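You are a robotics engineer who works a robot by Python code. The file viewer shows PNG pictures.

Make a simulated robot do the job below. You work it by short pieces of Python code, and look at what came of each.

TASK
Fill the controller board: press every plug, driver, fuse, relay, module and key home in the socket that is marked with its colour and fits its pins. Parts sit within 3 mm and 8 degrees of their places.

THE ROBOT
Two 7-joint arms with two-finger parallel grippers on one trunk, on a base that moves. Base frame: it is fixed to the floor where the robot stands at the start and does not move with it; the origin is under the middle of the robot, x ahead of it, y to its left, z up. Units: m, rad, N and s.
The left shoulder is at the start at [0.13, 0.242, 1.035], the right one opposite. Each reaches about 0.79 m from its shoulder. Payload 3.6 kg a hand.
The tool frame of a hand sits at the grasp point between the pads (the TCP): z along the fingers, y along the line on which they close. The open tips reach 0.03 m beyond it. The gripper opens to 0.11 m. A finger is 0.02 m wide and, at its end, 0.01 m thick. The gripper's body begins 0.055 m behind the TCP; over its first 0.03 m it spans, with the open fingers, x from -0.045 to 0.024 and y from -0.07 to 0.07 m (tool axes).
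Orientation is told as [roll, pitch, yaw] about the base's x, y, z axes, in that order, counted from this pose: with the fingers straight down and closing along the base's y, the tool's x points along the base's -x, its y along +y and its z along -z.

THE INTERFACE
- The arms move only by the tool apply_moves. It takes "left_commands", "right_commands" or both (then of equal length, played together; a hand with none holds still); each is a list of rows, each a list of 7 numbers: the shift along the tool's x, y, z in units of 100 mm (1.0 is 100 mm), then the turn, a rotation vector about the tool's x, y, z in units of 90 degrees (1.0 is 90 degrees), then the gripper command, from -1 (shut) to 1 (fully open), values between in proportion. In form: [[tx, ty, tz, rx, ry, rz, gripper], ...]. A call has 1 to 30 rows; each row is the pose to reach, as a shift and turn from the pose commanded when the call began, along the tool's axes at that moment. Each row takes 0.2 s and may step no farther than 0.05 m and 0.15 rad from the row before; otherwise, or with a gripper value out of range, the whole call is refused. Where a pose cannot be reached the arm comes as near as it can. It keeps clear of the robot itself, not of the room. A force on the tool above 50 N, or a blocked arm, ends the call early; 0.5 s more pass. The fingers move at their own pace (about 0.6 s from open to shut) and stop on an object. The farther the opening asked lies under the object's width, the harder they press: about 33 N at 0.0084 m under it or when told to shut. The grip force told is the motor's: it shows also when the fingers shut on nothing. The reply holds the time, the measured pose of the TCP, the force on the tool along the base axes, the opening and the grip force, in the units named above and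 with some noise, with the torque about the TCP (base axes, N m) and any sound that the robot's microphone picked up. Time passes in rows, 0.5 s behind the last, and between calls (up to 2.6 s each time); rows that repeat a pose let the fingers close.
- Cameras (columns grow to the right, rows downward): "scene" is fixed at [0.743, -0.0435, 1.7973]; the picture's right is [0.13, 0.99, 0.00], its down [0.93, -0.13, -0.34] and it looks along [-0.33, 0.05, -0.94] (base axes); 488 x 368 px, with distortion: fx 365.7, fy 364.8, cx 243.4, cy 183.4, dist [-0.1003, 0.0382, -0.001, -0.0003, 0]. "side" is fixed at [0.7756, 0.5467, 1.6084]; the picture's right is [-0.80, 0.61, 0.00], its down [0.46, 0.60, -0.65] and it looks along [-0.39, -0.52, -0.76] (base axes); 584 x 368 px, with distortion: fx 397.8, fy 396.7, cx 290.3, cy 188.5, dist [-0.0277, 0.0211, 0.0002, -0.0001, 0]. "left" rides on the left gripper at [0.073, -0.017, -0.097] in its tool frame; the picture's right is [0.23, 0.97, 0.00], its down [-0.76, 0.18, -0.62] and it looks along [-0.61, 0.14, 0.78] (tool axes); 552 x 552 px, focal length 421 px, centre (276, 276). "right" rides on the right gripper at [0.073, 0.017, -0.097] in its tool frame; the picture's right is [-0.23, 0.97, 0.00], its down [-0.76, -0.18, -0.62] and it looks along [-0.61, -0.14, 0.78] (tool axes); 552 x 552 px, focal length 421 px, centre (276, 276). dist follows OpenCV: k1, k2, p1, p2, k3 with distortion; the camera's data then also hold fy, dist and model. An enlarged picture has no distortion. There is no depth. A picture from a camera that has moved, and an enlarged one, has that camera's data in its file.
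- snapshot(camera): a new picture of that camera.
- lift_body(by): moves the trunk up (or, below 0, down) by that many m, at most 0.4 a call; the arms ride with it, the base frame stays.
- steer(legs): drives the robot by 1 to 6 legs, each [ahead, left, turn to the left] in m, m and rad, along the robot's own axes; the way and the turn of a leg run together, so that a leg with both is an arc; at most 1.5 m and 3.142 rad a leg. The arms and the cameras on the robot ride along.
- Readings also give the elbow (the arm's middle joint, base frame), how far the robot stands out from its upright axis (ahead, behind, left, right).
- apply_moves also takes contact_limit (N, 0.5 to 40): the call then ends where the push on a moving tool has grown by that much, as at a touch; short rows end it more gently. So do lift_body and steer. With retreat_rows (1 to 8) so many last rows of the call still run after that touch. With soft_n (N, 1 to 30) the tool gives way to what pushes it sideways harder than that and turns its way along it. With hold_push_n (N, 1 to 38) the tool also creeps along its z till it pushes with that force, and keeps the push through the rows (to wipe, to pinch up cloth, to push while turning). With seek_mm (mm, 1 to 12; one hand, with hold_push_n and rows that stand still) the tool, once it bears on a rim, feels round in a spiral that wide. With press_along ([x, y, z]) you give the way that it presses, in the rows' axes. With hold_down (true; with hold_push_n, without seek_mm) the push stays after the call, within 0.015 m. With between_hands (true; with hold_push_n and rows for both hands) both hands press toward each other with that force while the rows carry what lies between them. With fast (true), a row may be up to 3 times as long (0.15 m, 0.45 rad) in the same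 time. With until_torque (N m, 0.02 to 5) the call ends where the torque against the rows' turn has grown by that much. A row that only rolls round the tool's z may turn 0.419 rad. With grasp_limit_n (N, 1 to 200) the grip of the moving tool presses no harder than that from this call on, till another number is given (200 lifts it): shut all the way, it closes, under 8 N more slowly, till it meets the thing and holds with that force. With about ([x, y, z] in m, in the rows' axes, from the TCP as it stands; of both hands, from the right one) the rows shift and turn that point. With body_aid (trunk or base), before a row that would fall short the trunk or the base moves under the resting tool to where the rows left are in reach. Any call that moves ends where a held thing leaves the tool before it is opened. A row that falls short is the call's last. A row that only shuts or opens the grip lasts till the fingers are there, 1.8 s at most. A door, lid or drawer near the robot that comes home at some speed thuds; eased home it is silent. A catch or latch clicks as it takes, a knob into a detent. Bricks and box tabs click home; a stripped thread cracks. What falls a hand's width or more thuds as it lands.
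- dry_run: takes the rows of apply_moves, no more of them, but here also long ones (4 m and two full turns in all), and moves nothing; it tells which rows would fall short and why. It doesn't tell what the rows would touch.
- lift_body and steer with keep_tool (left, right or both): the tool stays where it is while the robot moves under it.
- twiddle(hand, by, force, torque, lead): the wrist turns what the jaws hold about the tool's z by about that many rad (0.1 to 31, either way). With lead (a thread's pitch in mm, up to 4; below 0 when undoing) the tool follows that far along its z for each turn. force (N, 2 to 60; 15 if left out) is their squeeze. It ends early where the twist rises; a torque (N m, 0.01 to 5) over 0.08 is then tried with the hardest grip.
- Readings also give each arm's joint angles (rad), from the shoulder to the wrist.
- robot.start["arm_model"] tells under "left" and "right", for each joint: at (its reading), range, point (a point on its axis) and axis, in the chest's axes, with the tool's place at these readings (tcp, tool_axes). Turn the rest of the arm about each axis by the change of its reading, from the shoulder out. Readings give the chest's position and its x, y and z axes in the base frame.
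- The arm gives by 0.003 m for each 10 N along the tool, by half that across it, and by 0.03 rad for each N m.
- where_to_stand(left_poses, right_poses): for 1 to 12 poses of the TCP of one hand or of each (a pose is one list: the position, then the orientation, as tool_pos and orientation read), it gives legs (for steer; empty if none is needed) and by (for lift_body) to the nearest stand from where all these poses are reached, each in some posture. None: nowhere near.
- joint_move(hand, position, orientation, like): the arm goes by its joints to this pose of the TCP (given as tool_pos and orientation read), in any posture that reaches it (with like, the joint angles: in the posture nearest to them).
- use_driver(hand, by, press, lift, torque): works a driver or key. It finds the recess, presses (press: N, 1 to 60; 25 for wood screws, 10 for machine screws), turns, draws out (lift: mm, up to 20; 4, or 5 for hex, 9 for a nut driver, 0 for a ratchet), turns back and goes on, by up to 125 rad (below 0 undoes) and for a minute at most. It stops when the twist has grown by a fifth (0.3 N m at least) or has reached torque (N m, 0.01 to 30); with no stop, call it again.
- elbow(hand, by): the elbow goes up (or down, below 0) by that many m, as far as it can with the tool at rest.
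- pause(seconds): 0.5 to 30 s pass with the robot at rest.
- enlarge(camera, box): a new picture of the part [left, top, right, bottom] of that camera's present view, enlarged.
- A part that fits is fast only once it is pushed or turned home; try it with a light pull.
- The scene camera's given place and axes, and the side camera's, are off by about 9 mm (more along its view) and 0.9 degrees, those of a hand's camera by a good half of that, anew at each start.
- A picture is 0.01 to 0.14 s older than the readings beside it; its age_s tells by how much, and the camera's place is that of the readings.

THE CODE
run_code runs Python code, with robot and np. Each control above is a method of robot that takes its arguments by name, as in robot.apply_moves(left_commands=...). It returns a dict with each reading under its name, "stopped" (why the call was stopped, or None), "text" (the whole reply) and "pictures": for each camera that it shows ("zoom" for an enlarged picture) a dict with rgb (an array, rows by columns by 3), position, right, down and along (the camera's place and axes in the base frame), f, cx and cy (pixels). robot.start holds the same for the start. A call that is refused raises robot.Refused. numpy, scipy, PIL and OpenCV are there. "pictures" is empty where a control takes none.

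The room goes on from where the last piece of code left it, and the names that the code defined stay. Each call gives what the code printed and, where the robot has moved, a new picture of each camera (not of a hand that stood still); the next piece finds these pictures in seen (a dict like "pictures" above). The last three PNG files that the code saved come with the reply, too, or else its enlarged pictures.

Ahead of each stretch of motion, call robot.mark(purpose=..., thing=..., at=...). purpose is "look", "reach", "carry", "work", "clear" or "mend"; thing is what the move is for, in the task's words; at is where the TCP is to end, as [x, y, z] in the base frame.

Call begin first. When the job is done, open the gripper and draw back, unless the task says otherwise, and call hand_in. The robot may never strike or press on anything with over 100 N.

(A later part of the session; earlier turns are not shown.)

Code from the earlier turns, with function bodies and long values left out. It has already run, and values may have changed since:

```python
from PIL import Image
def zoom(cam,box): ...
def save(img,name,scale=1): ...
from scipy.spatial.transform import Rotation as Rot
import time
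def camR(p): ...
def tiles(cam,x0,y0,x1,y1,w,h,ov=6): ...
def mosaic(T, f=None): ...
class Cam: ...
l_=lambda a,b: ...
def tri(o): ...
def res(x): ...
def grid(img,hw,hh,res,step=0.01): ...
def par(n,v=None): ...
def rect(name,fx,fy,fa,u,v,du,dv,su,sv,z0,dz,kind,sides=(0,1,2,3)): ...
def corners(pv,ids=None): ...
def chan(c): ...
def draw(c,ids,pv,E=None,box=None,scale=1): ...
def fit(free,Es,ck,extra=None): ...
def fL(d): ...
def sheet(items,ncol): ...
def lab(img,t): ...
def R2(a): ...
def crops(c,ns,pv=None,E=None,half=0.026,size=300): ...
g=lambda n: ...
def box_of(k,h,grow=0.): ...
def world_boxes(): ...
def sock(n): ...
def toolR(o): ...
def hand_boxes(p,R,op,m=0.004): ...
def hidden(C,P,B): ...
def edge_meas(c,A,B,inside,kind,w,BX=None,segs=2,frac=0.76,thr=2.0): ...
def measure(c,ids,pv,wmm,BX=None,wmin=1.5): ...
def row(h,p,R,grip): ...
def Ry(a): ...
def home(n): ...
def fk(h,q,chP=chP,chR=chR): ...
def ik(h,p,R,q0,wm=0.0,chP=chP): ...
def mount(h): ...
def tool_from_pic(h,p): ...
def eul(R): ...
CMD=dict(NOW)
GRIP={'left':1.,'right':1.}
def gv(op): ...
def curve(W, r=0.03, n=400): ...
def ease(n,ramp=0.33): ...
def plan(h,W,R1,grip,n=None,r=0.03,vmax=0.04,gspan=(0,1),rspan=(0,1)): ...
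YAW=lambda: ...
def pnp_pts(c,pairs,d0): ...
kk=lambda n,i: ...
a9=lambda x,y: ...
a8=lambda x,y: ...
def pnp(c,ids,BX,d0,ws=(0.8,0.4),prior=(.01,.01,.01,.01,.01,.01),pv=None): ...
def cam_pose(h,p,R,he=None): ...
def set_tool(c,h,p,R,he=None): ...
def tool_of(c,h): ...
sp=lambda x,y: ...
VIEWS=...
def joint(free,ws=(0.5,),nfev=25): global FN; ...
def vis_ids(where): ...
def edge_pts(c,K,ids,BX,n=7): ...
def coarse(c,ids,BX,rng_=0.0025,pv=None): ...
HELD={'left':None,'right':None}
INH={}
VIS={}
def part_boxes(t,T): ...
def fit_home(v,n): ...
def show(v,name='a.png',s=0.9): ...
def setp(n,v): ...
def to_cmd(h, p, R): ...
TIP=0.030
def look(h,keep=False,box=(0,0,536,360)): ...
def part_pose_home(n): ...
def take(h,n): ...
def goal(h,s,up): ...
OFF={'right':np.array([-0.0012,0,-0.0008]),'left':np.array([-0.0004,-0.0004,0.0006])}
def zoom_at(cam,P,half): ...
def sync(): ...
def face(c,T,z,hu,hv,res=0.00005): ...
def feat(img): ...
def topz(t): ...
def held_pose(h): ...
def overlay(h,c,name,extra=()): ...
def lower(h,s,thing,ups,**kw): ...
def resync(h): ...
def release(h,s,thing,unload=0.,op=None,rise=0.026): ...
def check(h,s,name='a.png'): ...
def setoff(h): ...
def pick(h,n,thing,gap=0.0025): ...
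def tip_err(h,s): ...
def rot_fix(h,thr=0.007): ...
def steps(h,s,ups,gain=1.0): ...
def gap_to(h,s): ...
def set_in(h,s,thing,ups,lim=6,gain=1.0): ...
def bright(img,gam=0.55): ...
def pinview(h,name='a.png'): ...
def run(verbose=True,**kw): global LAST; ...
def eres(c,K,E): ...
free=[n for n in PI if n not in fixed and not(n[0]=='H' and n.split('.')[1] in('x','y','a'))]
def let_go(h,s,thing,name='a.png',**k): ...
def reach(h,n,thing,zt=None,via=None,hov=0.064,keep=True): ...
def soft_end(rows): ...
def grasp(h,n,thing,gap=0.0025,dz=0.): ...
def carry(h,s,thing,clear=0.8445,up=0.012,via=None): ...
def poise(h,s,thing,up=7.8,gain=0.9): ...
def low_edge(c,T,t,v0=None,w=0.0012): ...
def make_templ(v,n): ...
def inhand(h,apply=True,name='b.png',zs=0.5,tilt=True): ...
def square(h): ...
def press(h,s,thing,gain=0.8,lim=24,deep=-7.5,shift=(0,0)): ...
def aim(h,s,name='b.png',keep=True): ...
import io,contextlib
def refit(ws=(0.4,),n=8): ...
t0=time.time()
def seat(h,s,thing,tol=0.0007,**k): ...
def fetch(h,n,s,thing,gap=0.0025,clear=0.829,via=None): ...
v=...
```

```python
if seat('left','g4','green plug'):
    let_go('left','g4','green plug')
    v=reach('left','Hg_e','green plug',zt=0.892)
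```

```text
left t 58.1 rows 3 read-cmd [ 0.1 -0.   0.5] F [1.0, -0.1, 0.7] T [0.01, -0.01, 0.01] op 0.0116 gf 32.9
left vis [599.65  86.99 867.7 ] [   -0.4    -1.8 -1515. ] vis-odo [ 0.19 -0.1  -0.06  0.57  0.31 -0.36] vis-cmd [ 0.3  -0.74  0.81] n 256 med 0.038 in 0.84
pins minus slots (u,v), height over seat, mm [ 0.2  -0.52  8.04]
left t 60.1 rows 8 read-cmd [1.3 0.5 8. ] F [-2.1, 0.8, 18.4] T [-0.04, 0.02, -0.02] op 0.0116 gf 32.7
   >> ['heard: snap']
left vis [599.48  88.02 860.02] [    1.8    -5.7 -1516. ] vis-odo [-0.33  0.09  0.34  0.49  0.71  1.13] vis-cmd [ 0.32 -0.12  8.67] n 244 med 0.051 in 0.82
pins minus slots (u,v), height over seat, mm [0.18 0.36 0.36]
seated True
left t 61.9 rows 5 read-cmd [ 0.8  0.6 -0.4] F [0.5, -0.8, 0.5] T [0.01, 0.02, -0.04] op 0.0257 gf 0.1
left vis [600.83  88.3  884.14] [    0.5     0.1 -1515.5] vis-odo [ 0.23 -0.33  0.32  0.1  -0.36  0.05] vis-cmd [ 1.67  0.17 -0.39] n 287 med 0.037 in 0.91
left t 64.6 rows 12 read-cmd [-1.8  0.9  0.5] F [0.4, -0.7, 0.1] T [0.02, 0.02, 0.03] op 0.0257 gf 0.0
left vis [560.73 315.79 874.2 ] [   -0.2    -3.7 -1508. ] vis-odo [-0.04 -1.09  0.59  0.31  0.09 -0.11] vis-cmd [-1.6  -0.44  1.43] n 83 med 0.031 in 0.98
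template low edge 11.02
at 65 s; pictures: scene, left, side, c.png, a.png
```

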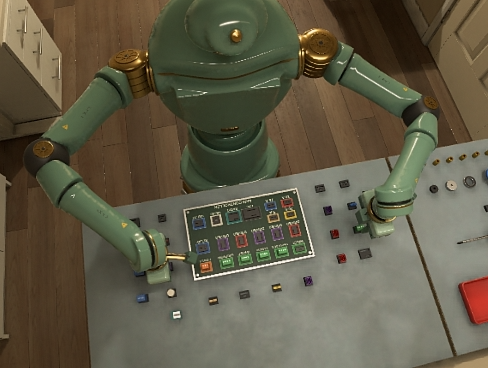

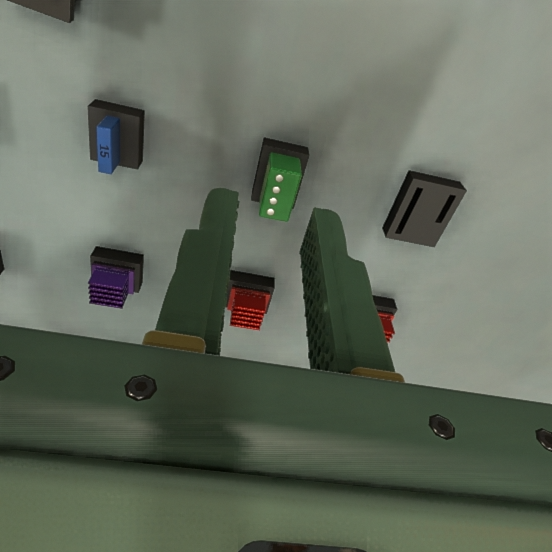

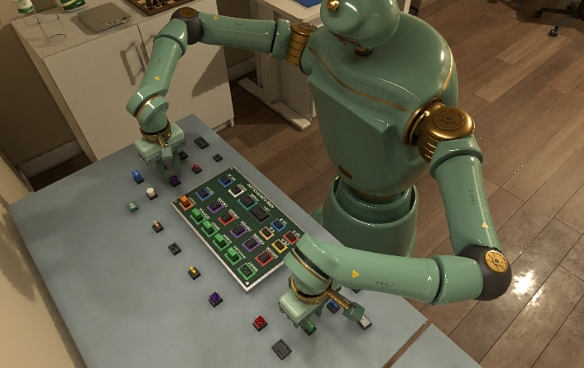

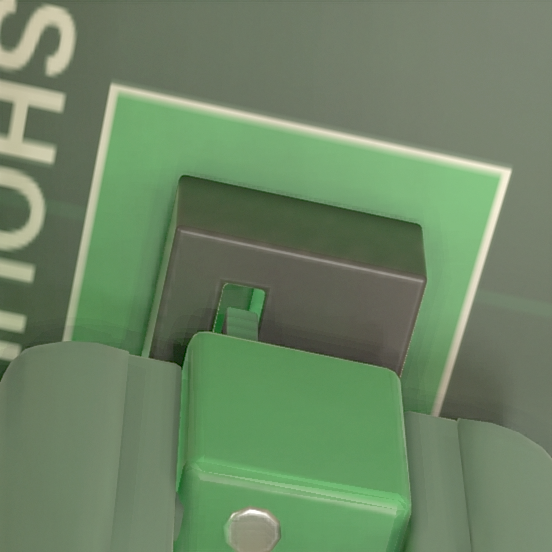

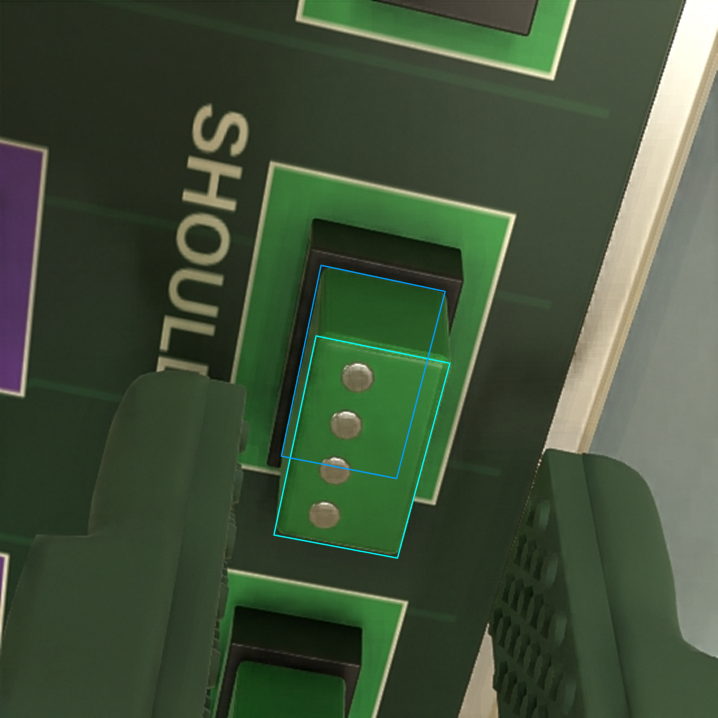

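```python
GB={'left':np.array([0.001,0.0003,0]),'right':np.zeros(3)};PB={'left':np.array([0.0005,0.0002,0.001]),'right':np.array([0.0001,0.0004,0])}
def grasp(h,n,thing,gap=0.0025,dz=0.):
    p=home(n)+[0,0,TIP+gap+dz];off=VIS[h][0]-CMD[h][0]+GB[h];off[2]=0.5*(off[2]+OFF[h][2]);pc=p-off;OFF[h]=0.5*(off+OFF[h])
    rv=Rot.from_matrix(Ry(g(n+'.a')-np.pi/2)@VIS[h][1].T).as_rotvec();Rc=Rot.from_rotvec(rv*0.6).as_matrix()@CMD[h][1]
    rows=plan(h,[pc+[0,0,0.022],pc],Rc,GRIP[h],n=5,r=0.01,rspan=(0,0.5));rows.append(rows[-1][:6]+[-1.])
    robot.mark(purpose='reach',thing=thing,at=[float(x) for x in p]);return run(**{h:rows})
def poise(h,s,thing,up=7.9,gain=0.95,bias=True):
    e=tip_err(h,s);u0=e[2]*1e3;b=PB[h]*bias;rows=[]
    for f,fl in ((0.35,0.7),(0.7,1),(0.92,1),(1,1)): rows.append(row(h,CMD[h][0]+np.r_[(-e[:2]*gain-b[:2])*fl,((up-u0)*1e-3-b[2])*f],CMD[h][1],-1.))
    robot.mark(purpose='carry',thing=thing,at=[float(x) for x in goal(h,s,up*1e-3)[0]]);r=run(**{h:rows},contact_limit=6);return gap_to(h,s),r
def seat(h,s,thing,tol=0.00075,bias=True,**k):
    e,r=poise(h,s,thing,bias=bias);c=pinview(h,'c.png');save(bright(c.rgb),'c.png',1)
    if r['stopped'] or abs(e[:2]).max()>tol: print('NOT lined up');return False
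    e,r,ok=press(h,s,thing,gain=0.7,**k);print('seated',ok);return ok
if fetch('left','Hg_e','g5','green plug') and seat('left','g5','green plug'):
    let_go('left','g5','green plug')
    v=reach('left','Hr_b','red driver',zt=0.892)
```

```text
left t 66.5 rows 6 read-cmd [-0.8  0.5  0.1] F [0.3, 1.5, -0.4] T [0.0, 0.01, 0.0] op 0.0119 gf 33.3
left vis [563.97 317.72 840.07] [   -0.6    -2.1 -1508.6] vis-odo [ 0.35  0.03 -0.26  0.05  0.25  0.65] vis-cmd [-0.63  1.18 -0.29] n 46 med 0.018 in 0.98
in hand [-1.25  0.   31.69]
grasp ok True off target mm [-0.04  1.32 -0.81]
left t 69.2 rows 12 read-cmd [ 1.1  0.5 -0.3] F [0.4, 0.4, -0.2] T [-0.02, -0.02, 0.01] op 0.0119 gf 33.4
left vis [597.34 137.65 870.38] [   -0.4     2.5 -1515.8] vis-odo [ 0.76 -1.07 -0.92  0.69 -0.65  0.36] vis-cmd [ 1.45 -0.88 -1.08] n 189 med 0.042 in 0.92
in-hand shift du,dv mm, yaw mrad, along view mm [ 0.04 -0.21  2.27  0.31] tilt mrad -1.9 low-edge rest 0.0 corr 0.8
in hand [-1.29  0.   31.38] pins minus slots [ 0.84 -0.9  11.51]
left t 70.3 rows 4 read-cmd [ 0.4  1.8 -0.6] F [3.7, -0.8, 0.0] T [-0.02, -0.13, -0.01] op 0.0119 gf 33.1
left vis [596.23 139.04 866.76] [    3.9     2.3 -1515.3] vis-odo [ 0.18 -1.53  0.38 -0.07 -0.63 -1.13] vis-cmd [ 1.68 -0.09 -0.08] n 176 med 0.038 in 0.93
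pins minus slots (u,v), height over seat, mm [-0.03  0.54  7.9 ]
left t 72.2 rows 8 read-cmd [ 0.2 -0.9  6.7] F [4.2, 1.4, 17.0] T [0.01, -0.09, 0.0] op 0.0119 gf 33.1
   >> ['heard: snap']
left vis [596.18 138.55 859.1 ] [    8.6     0.5 -1515.3] vis-odo [ 0.96  0.19  0.66  0.94 -1.57 -0.41] vis-cmd [ 1.6  -0.21  7.65] n 160 med 0.041 in 0.89
pins minus slots (u,v), height over seat, mm [ 0.08 -0.02  0.24]
seated True
left t 73.7 rows 5 read-cmd [0.7 1.9 0.5] F [-0.8, -0.3, 0.2] T [0.0, -0.02, -0.01] op 0.0259 gf 0.0
left vis [595.6  140.01 883.92] [   -0.2     1.4 -1515.1] vis-odo [ 0.49 -0.84 -0.72 -0.02  0.15 -0.39] vis-cmd [ 1.02  1.26 -0.16] n 207 med 0.037 in 0.95
left t 75.8 rows 8 read-cmd [-1.1  1.1  0.9] F [-0.4, -0.1, 0.2] T [-0.01, 0.03, -0.01] op 0.0298 gf 0.0
left vis [637.19 248.74 873.45] [   -1.4     1.3 -1515.8] vis-odo [ 0.66 -0.27 -0.32  0.09 -0.07 -0.08] vis-cmd [0.11 0.85 0.91] n 67 med 0.023 in 0.81
template low edge 7.69
at 76 s; pictures: scene, left, side, b.png, c.png, a.png
```

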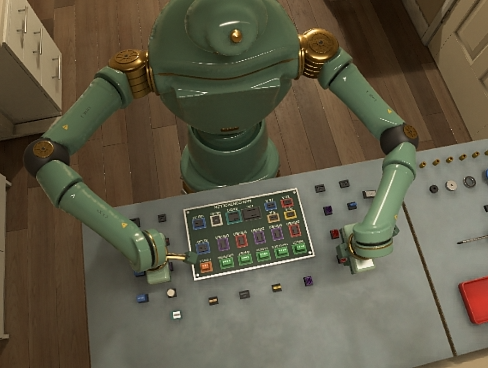

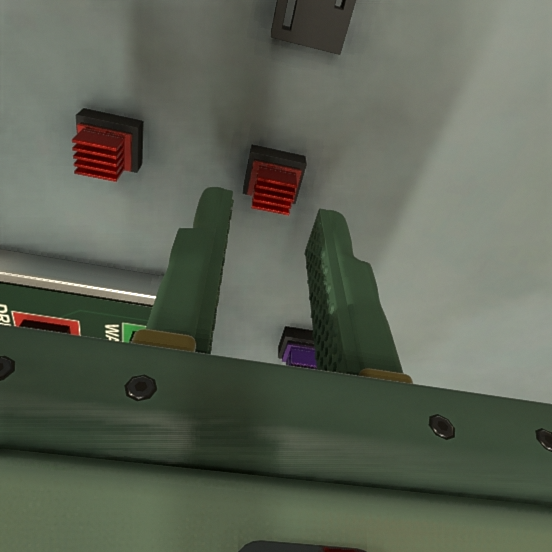

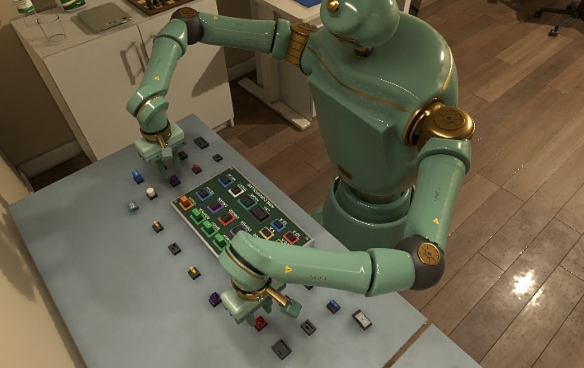

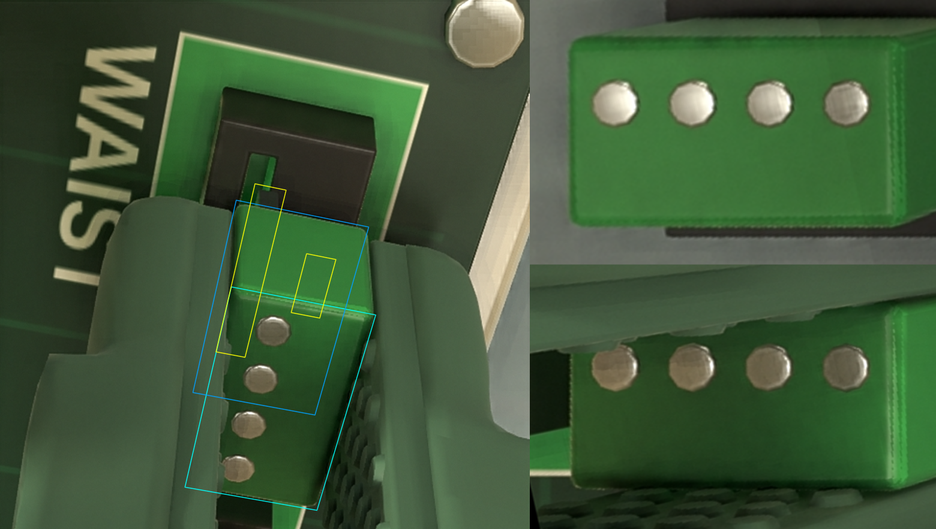

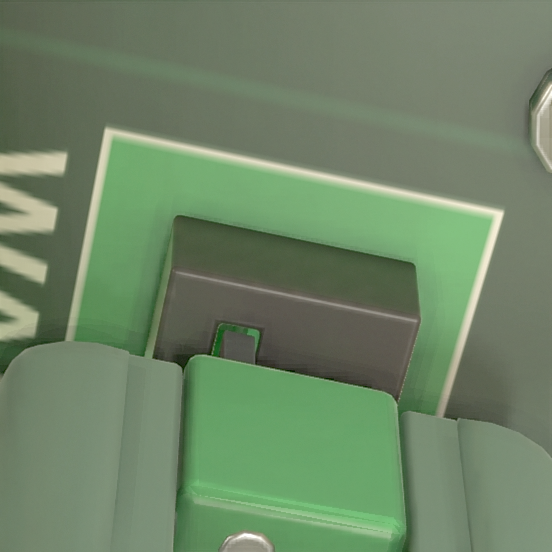

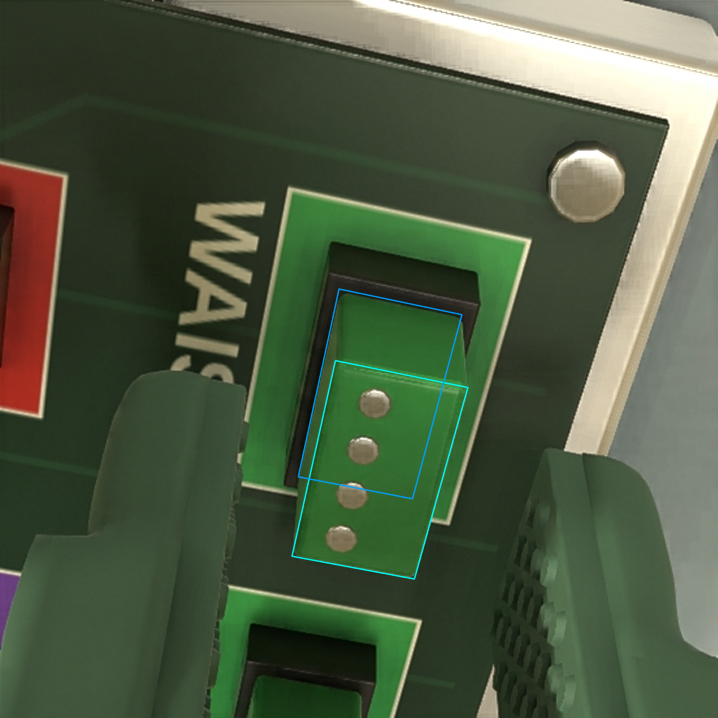

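```python
Z=zoom('right',[235,120,327,212]);Z2=zoom('left',[228,135,320,227]);Z3=zoom('left',[62,98,154,190])
cz=zoom_at('side',home('Hp_b')+[0,0,0.005],16)
save(np.hstack([bright(z['rgb'],0.6) for z in (Z,Z2,Z3)]),'a.png',1);save(bright(cz.rgb,0.6),'b.png',1.3)
```

```text
at 76 s; pictures: a.png, b.png
```

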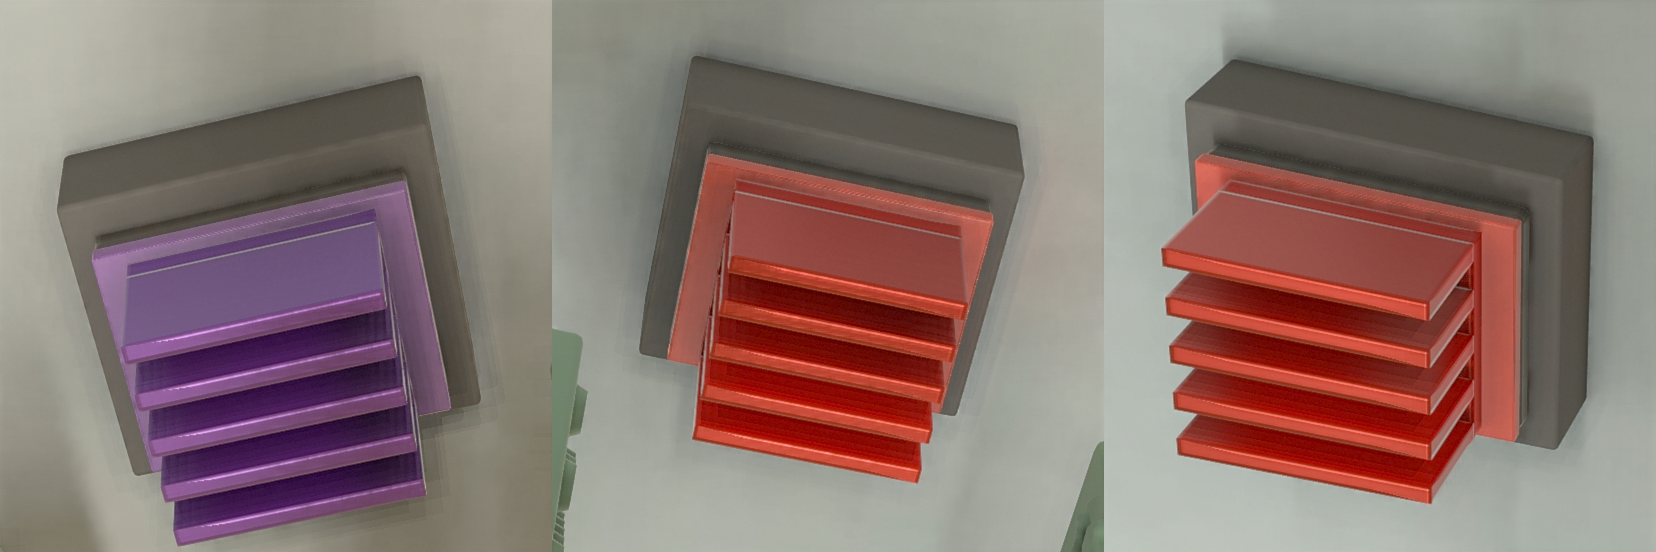

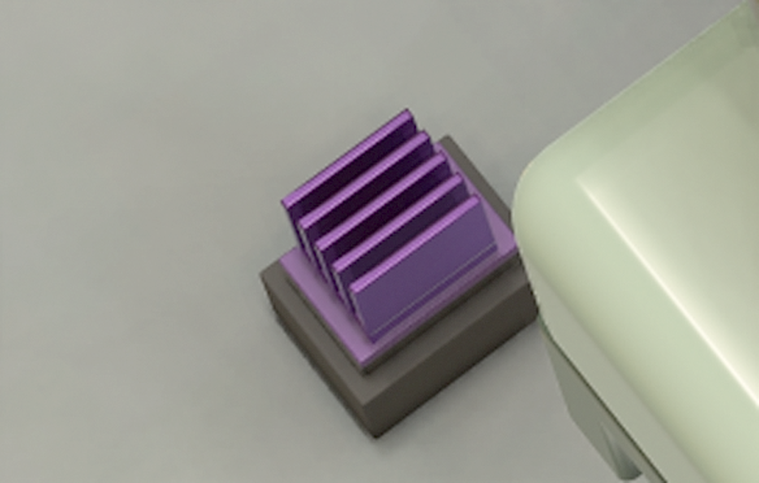

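```python
v=look('right');make_templ(v,'Hp_a');print(OFF)
ok=fetch('right','Hp_a','d1','purple driver',gap=0.0062,clear=0.844);print(ok)
if HELD['right'] and LAST['right_tool_pos'][2]>0.86:
    pinview('right','c.png');cz=zoom_at('side',home('Hp_a'),16);save(bright(cz.rgb,0.6),'a.png',1)
```

```text
right vis [ 596.08 -219.7   871.89] [    1.6    -0.7 -1512.2] vis-odo [-0.35 -0.04  0.52 -0.16  0.04  0.43] vis-cmd [ 0.44  0.51 -3.08] n 100 med 0.026 in 0.93
template low edge 7.67
{'right': array([-0.0005,  0.0011, -0.0024]), 'left': array([ 0.001 ,  0.0013, -0.0002])}
right t 77.5 rows 6 read-cmd [-2.1  0.2 -3.8] F [1.0, 0.9, 1.1] T [0.02, -0.03, -0.01] op 0.0149 gf 32.8
right vis [ 594.19 -219.42  843.38] [    1.2    -0.1 -1512.7] vis-odo [ 0.78  0.09 -0.85 -0.25 -0.03  0.52] vis-cmd [-0.67  0.35 -3.97] n 57 med 0.016 in 0.98
in hand [ 0.1   0.   34.99]
grasp ok True off target mm [-1.11 -0.16 -1.21]
right t 80.0 rows 11 read-cmd [-0.2  0.6 -1.9] F [-0.1, -1.0, 0.4] T [0.0, 0.03, 0.0] op 0.0149 gf 33.6
right vis [556.22 -66.61 876.42] [   -0.7    -0.5 -1513.3] vis-odo [ 0.35 -0.09  0.36 -0.46 -0.02  0.82] vis-cmd [-0.05 -0.32 -2.02] n 201 med 0.037 in 0.94
in-hand shift du,dv mm, yaw mrad, along view mm [-0.23 -0.11 -3.71  0.1 ] tilt mrad 0.0 low-edge rest 0.0 corr 0.9
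in hand [ 0.05 -0.   34.89] pins minus slots [-0.1  -1.19 14.05]
True
at 80 s; pictures: scene, right, side, b.png, c.png, a.png
```

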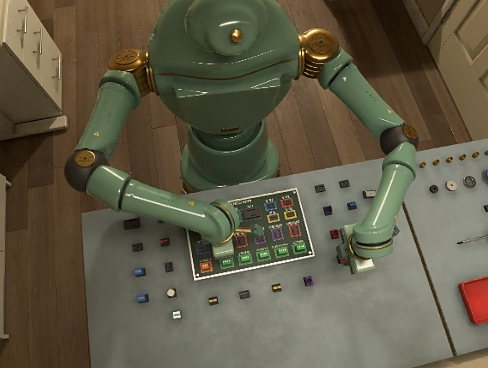

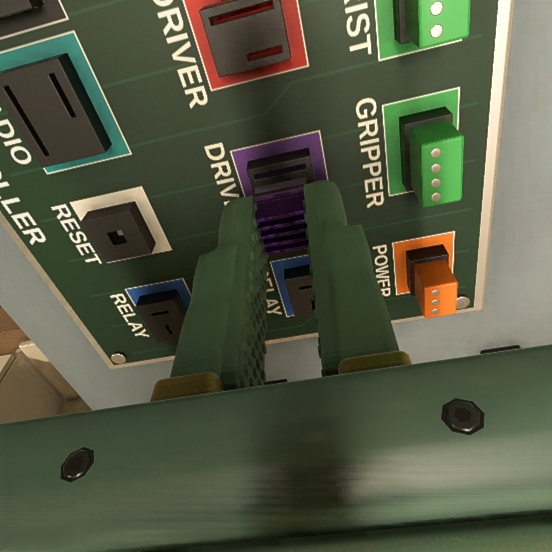

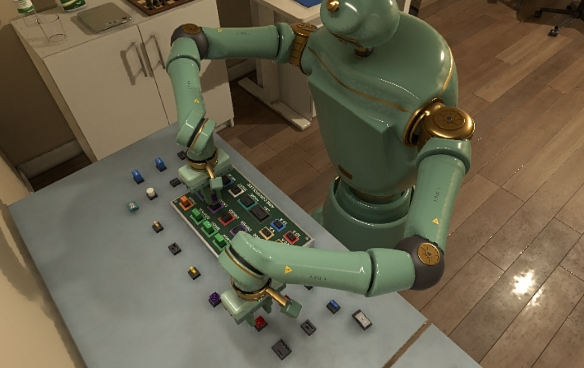

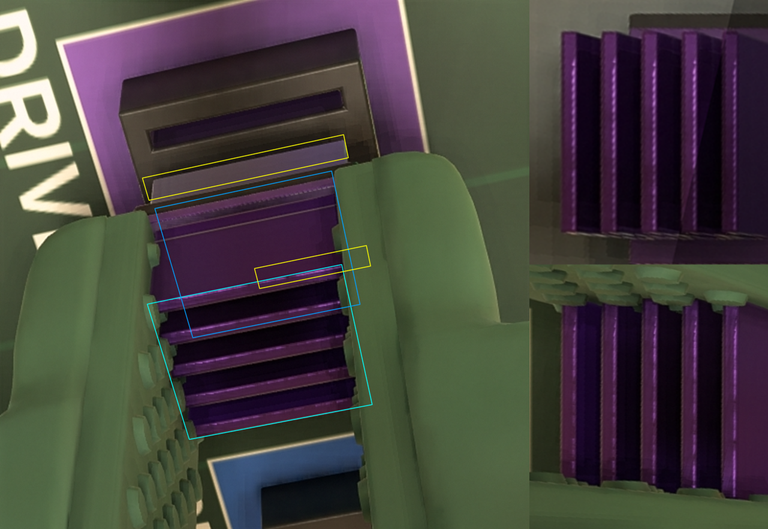

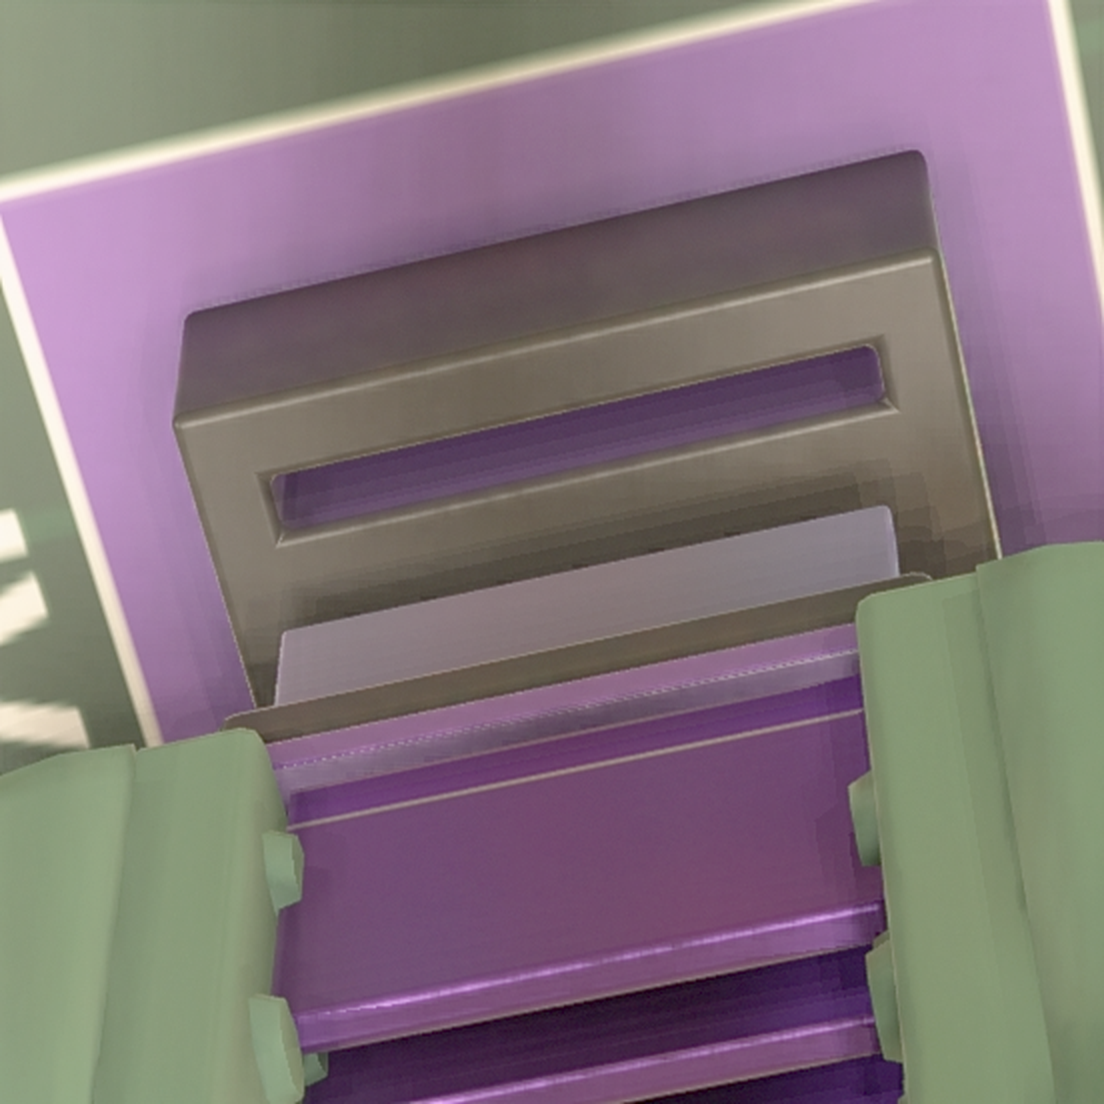

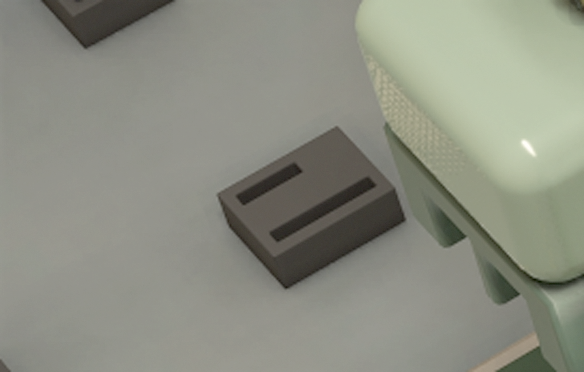

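```python
_poise=poise
def poise(h,s,thing,up=8.4,**k): return _poise(h,s,thing,up,**k)
ok=seat('right','d1','purple driver')
if ok:
    let_go('right','d1','purple driver')
    v=reach('right','Hf10','red fuse',zt=0.895)
```

```text
right t 81.2 rows 4 read-cmd [-0.1  0.2 -3. ] F [-0.3, 0.7, -0.4] T [-0.01, 0.0, -0.02] op 0.0148 gf 33.0
right vis [556.05 -65.57 870.08] [    0.2     0.2 -1513.2] vis-odo [-0.03  0.7   0.38  0.3   0.14  1.27] vis-cmd [-0.15 -0.02 -2.71] n 190 med 0.044 in 0.95
pins minus slots (u,v), height over seat, mm [-0.17 -0.12  7.71]
right t 83.0 rows 8 read-cmd [-1.1 -0.3  4.7] F [1.4, -2.4, 15.3] T [-0.1, -0.03, -0.02] op 0.0148 gf 32.7
   >> ['heard: snap']
right vis [555.65 -65.49 862.22] [    5.3    -2.2 -1513.6] vis-odo [-0.41  0.74 -0.23  0.03 -0.34 -0.37] vis-cmd [-0.67 -0.03  4.64] n 171 med 0.044 in 0.94
pins minus slots (u,v), height over seat, mm [-0.36 -0.11 -0.15]
seated True
right t 84.6 rows 5 read-cmd [ 0.1  2.3 -3.1] F [0.3, -0.2, -0.4] T [0.02, 0.0, 0.0] op 0.0297 gf 0.0
right vis [556.12 -63.72 886.63] [    3.9    -1.4 -1512.7] vis-odo [-0.3   0.01 -0.18  0.18  0.49 -0.01] vis-cmd [-0.2   1.74 -2.91] n 260 med 0.041 in 0.95
right t 86.8 rows 9 read-cmd [-1.1  1.2 -4.1] F [0.2, -0.5, 0.7] T [-0.01, 0.01, 0.0] op 0.0177 gf 0.1
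right vis [ 524.56 -225.94  872.03] [   -4.2    -4.1 -1513.9] vis-odo [0.18 0.44 1.09 0.03 0.16 0.77] vis-cmd [-1.13  0.84 -3.27] n 85 med 0.029 in 0.93
template low edge 9.25
at 87 s; pictures: scene, right, side, c.png, a.png
```

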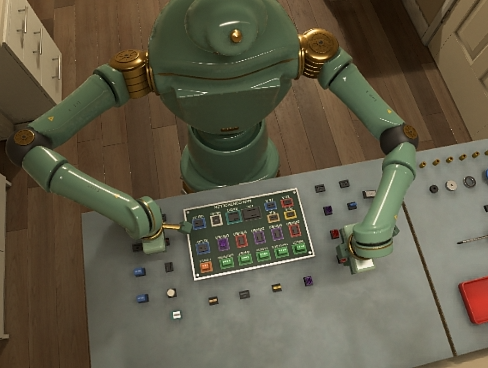

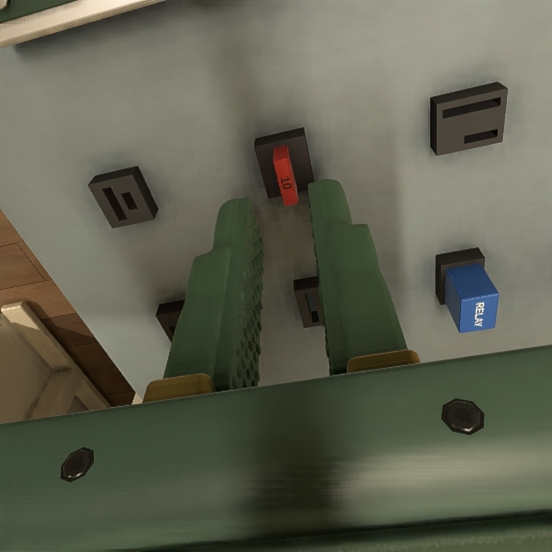

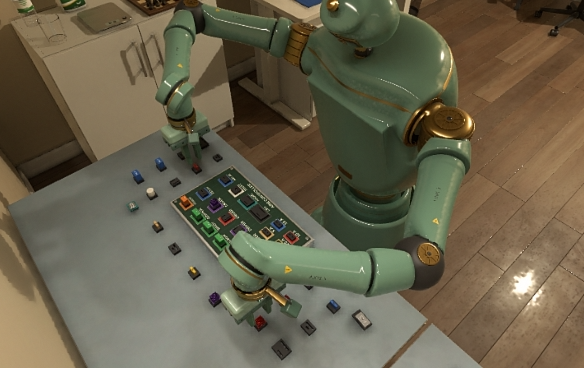

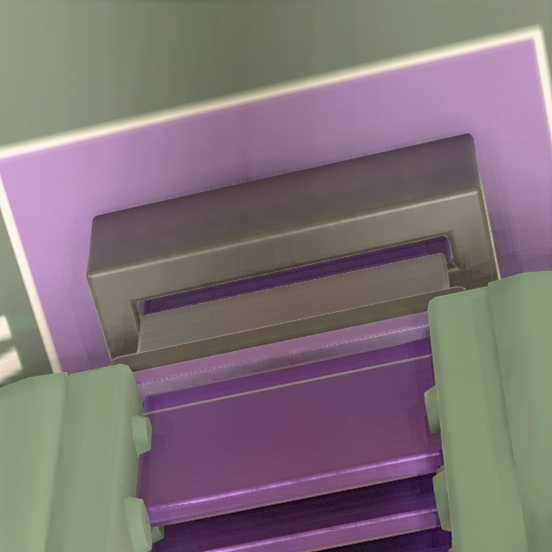

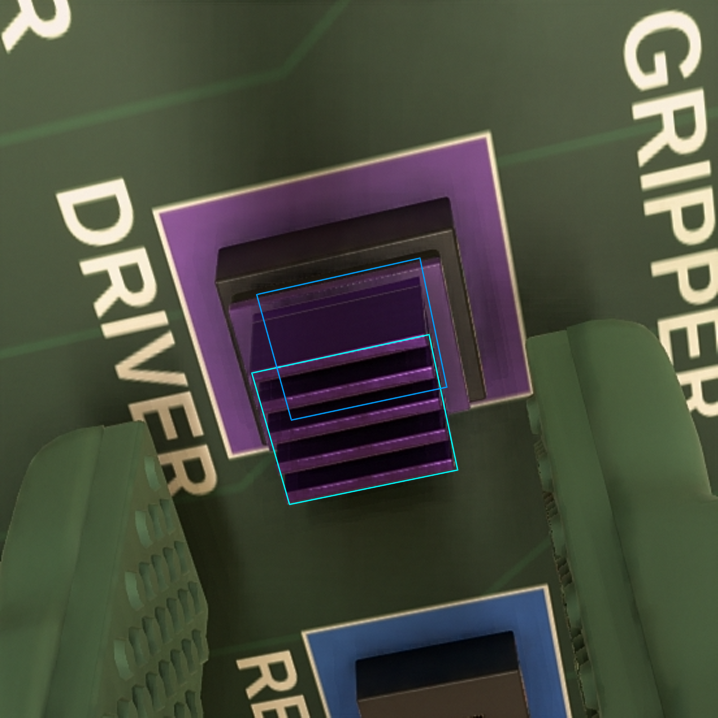

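```python
v=look('left');make_templ(v,'Hr_b')
if fetch('left','Hr_b','d2','red driver',gap=0.0062,clear=0.8445) and seat('left','d2','red driver'):
    let_go('left','d2','red driver')
    v=reach('left','Hp_b','purple driver',zt=0.893)
```

```text
left vis [636.93 248.5  873.61] [   -1.5     1.  -1516. ] vis-odo [ 0.45 -0.32 -0.25  0.1   0.03  0.06] vis-cmd [-0.15  0.61  1.07] n 67 med 0.028 in 0.76
template low edge 7.69
left t 88.6 rows 6 read-cmd [-0.8  0.2 -0.4] F [-0.6, 0.6, -0.1] T [0.0, -0.01, 0.01] op 0.0146 gf 32.8
left vis [637.61 248.28 843.91] [   -2.6     0.4 -1506.8] vis-odo [ 0.35 -0.61  0.27 -0.01 -0.34 -0.54] vis-cmd [ 0.35  0.05 -0.22] n 38 med 0.022 in 1.0
in hand [ 0.81  0.   35.52]
grasp ok True off target mm [-0.49 -0.86 -0.68]
left t 92.2 rows 16 read-cmd [-0.  -0.4  0.3] F [-0.7, -0.1, 0.5] T [0.03, -0.01, -0.02] op 0.0146 gf 33.3
left vis [552.68 -17.53 874.33] [    3.1    -1.6 -1515.1] vis-odo [ 0.03 -0.09 -0.71  1.37 -1.23  0.53] vis-cmd [ 0.25 -0.16 -0.89] n 276 med 0.04 in 0.88
in-hand shift du,dv mm, yaw mrad, along view mm [ 0.07 -0.07 -2.83  0.08] tilt mrad -2.3 low-edge rest 0.0 corr 0.87
in hand [ 0.75  0.   35.44] pins minus slots [-0.62 -1.35 11.41]
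left t 93.2 rows 4 read-cmd [-0.   1.6  0.5] F [0.0, -0.1, -0.6] T [-0.01, 0.0, 0.02] op 0.0146 gf 32.8
left vis [552.23 -16.18 871.76] [    2.5    -1.2 -1514.7] vis-odo [ 0.03 -1.36 -0.49  0.31 -1.15  0.04] vis-cmd [-0.21  0.08  0.55] n 270 med 0.034 in 0.87
pins minus slots (u,v), height over seat, mm [-1.02  0.04  8.84]
NOT lined up
at 93 s; pictures: scene, left, side, b.png, c.png
```

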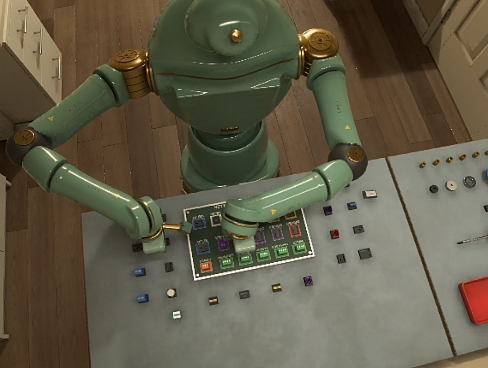

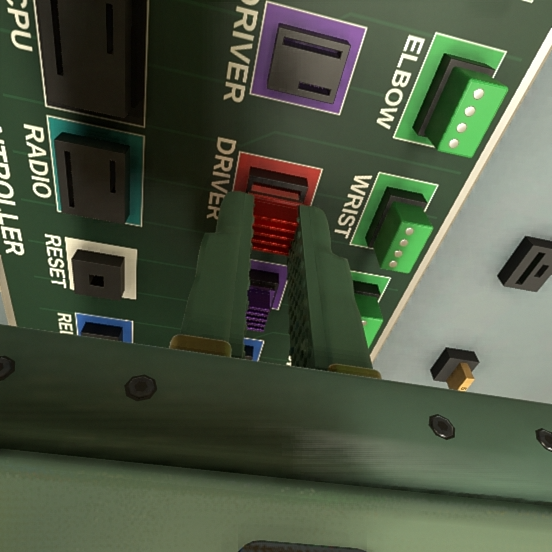

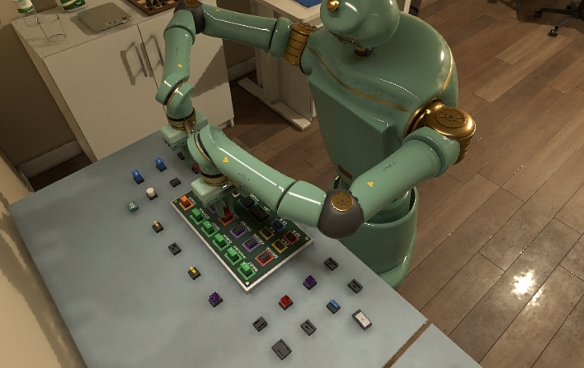

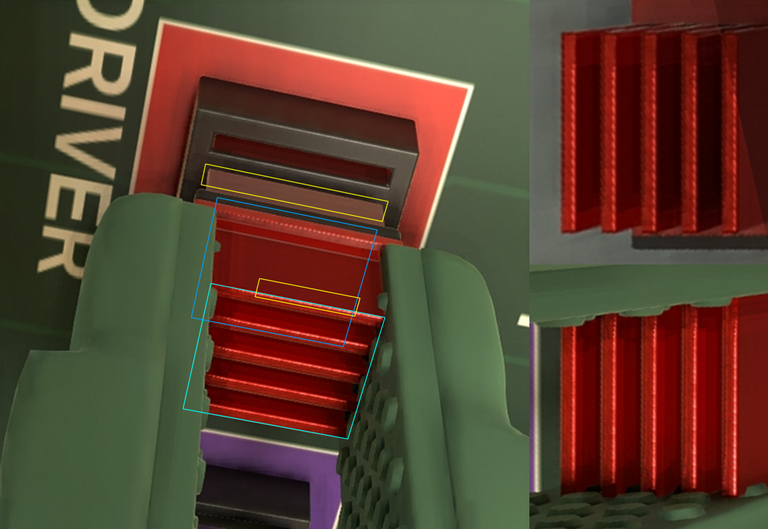

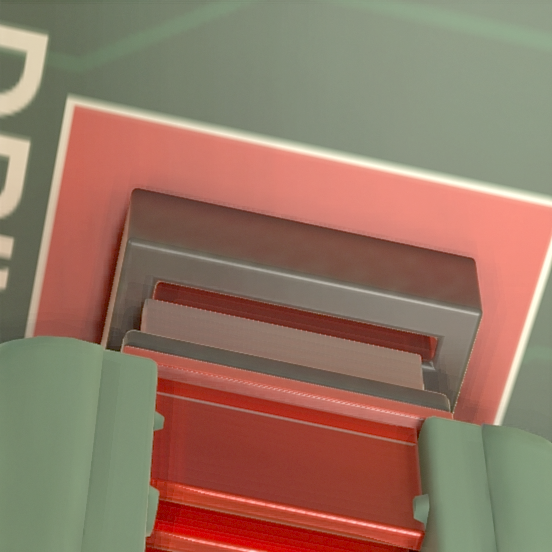

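```python
PB['left']=np.array([0.0001,0.0003,0.0011])
def seat(h,s,thing,tol=0.00075,**k):
    e,r=poise(h,s,thing) if not k.pop('again',False) else (np.ones(3),{'stopped':None})
    if not r['stopped'] and abs(e[:2]).max()>tol:
        e0=tip_err(h,s);rows=[row(h,CMD[h][0]+np.r_[-e0[:2]*f,min(0,0.0078-e0[2])*fz],CMD[h][1],-1.) for f,fz in ((0.8,0.3),(1,0.8),(1,1))]
        robot.mark(purpose='carry',thing=thing,at=[float(x) for x in goal(h,s,0.0078)[0]]);r=run(**{h:rows},contact_limit=6);e=gap_to(h,s)
    c=pinview(h,'c.png');save(bright(c.rgb),'c.png',1)
    if r['stopped'] or abs(e[:2]).max()>tol: print('NOT lined up');return False
    e,r,ok=press(h,s,thing,gain=0.7,**k);print('seated',ok);return ok
if seat('left','d2','red driver',again=True):
    let_go('left','d2','red driver')
    v=reach('left','Hp_b','purple driver',zt=0.893)
```

```text
left t 94.2 rows 3 read-cmd [-0.4 -0.7 -0.5] F [0.1, 0.7, 0.0] T [0.0, -0.04, -0.01] op 0.0146 gf 33.0
left vis [553.15 -16.41 870.27] [    3.     -0.7 -1514.7] vis-odo [ 0.19 -0.18 -0.04  0.79 -0.62  1.12] vis-cmd [-0.31 -0.17  0.1 ] n 263 med 0.035 in 0.87
pins minus slots (u,v), height over seat, mm [-0.09 -0.22  7.35]
left t 95.8 rows 7 read-cmd [-0.8  0.4  6.4] F [-3.2, 1.3, 14.4] T [0.13, 0.1, 0.03] op 0.0146 gf 32.2
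   >> ['heard: snap']
left vis [553.67 -16.31 862.41] [    1.6    -3.  -1515. ] vis-odo [ 0.34 -0.23  0.3   1.45 -1.68 -0.83] vis-cmd [ 0.16 -0.22  7.09] n 250 med 0.042 in 0.85
pins minus slots (u,v), height over seat, mm [ 0.38 -0.25 -0.51]
seated True
left t 97.4 rows 5 read-cmd [-0.7 -0.  -0.2] F [0.5, 0.1, 0.1] T [0.01, 0.0, -0.01] op 0.0299 gf 0.0
left vis [553.79 -16.23 886.74] [    0.6    -2.9 -1515.6] vis-odo [-0.   -0.57 -0.14  1.08 -3.23  0.51] vis-cmd [ 0.27 -0.14 -0.2 ] n 266 med 0.036 in 0.89
left t 100.1 rows 11 read-cmd [ 2.1 -0.  -2.4] F [-0.1, -0.1, 0.4] T [-0.02, 0.01, -0.03] op 0.0299 gf 0.1
left vis [685.54 146.48 871.49] [    4.3     1.5 -1507.2] vis-odo [-0.53 -0.28  0.88  0.33  0.23 -0.03] vis-cmd [ 1.64 -0.26 -1.09] n 82 med 0.035 in 0.9
template low edge 7.67
at 100 s; pictures: scene, left, side, c.png, a.png
```

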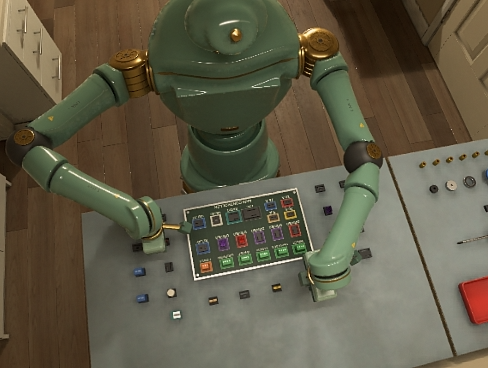

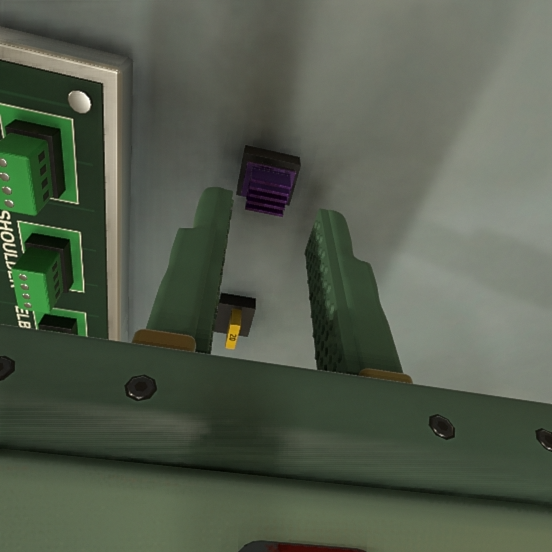

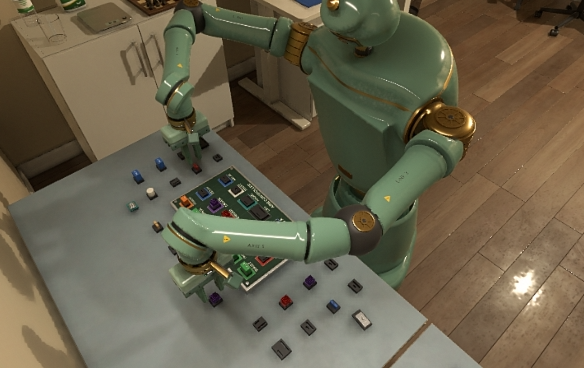

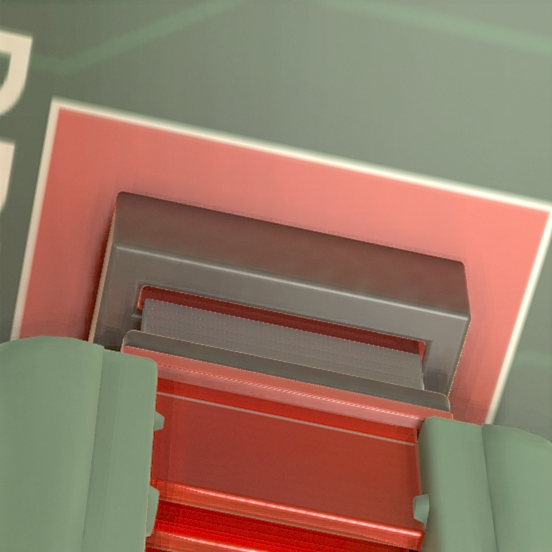

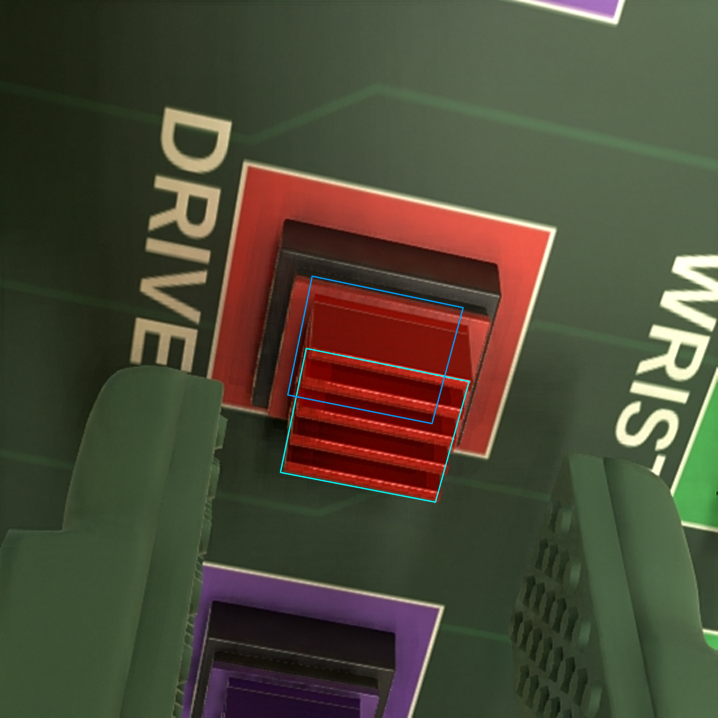

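```python
GM={'left':np.array([0.0005,0.0003,0]),'right':np.array([-0.0006,0.0001,0])}
_grasp=grasp
def grasp(h,n,thing,gap=0.0025,dz=0.):
    GB[h]=(-0.4*(VIS[h][0]-CMD[h][0])+GM[h])*[1,1,0];return _grasp(h,n,thing,gap,dz)
if fetch('left','Hp_b','d3','purple driver',gap=0.0062,clear=0.8445) and seat('left','d3','purple driver'):
    let_go('left','d3','purple driver')
    v=reach('left','Hp_c','purple driver',zt=0.893)
```

```text
left t 101.9 rows 6 read-cmd [-0.7  1.   0.9] F [1.5, 0.0, -0.1] T [-0.01, -0.06, 0.03] op 0.0153 gf 33.0
left vis [682.83 147.68 846.13] [    2.9     2.4 -1516.9] vis-odo [ 0.79 -0.5  -0.26  0.11  0.14  0.23] vis-cmd [0.13 1.22 0.89] n 36 med 0.039 in 1.0
in hand [-1.24  0.   37.74]
grasp ok True off target mm [-1.35  1.07  1.54]
left t 104.8 rows 12 read-cmd [ 0.5  0.8 -0.7] F [0.4, -0.4, 0.4] T [-0.01, 0.01, -0.06] op 0.0153 gf 32.9
left vis [550.46  35.22 875.42] [   -1.7     3.5 -1515.5] vis-odo [ 0.35 -0.73 -0.31  0.62 -0.18 -0.1 ] vis-cmd [ 1.01 -0.45 -0.91] n 291 med 0.038 in 0.87
in-hand shift du,dv mm, yaw mrad, along view mm [  0.11  -0.12 -14.24   0.22] tilt mrad 1.1 low-edge rest 0.0 corr 0.87
in hand [-1.19  0.   37.52] pins minus slots [ 0.02 -0.26 10.41]
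left t 105.7 rows 4 read-cmd [ 0.8 -0.   1.8] F [-0.1, -0.5, -0.2] T [0.0, 0.0, -0.03] op 0.0153 gf 32.8
left vis [550.49  35.22 874.36] [   -2.3     3.7 -1515.3] vis-odo [-0.05 -0.08 -0.42  0.24 -0.98 -0.39] vis-cmd [ 1.17 -0.39  1.15] n 294 med 0.041 in 0.86
pins minus slots (u,v), height over seat, mm [ 0.03 -0.25  9.35]
left t 107.5 rows 8 read-cmd [-0.1 -0.8  8. ] F [2.3, 1.1, 20.0] T [0.05, 0.0, 0.0] op 0.0153 gf 32.8
   >> ['heard: snap']
left vis [549.66  35.42 864.64] [    3.9     1.8 -1514.8] vis-odo [ 0.58 -0.08  0.25  1.28 -0.06  0.3 ] vis-cmd [ 0.37 -0.37  8.28] n 284 med 0.04 in 0.85
pins minus slots (u,v), height over seat, mm [-0.52 -0.09 -0.36]
seated True
left t 109.1 rows 5 read-cmd [1.1 1.  1. ] F [0.3, -0.4, -0.3] T [0.01, 0.0, 0.02] op 0.0296 gf 0.0
left vis [550.56  35.17 890.33] [    2.5     0.1 -1513.9] vis-odo [-0.17 -1.65 -0.73  1.5  -1.49  0.15] vis-cmd [ 1.28 -0.62  0.17] n 287 med 0.04 in 0.86
left t 111.5 rows 11 read-cmd [-0.8  1.6  0.1] F [0.1, 0.5, 0.2] T [-0.02, 0.0, -0.02] op 0.0296 gf 0.0
left vis [496.71 241.98 873.04] [   -3.2    -0.2 -1514.8] vis-odo [ 0.25 -0.19 -0.24 -0.05  0.03 -1.18] vis-cmd [-0.31  0.3   0.82] n 102 med 0.025 in 0.96
template low edge 7.69
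at 112 s; pictures: scene, left, side, b.png, c.png, a.png
```

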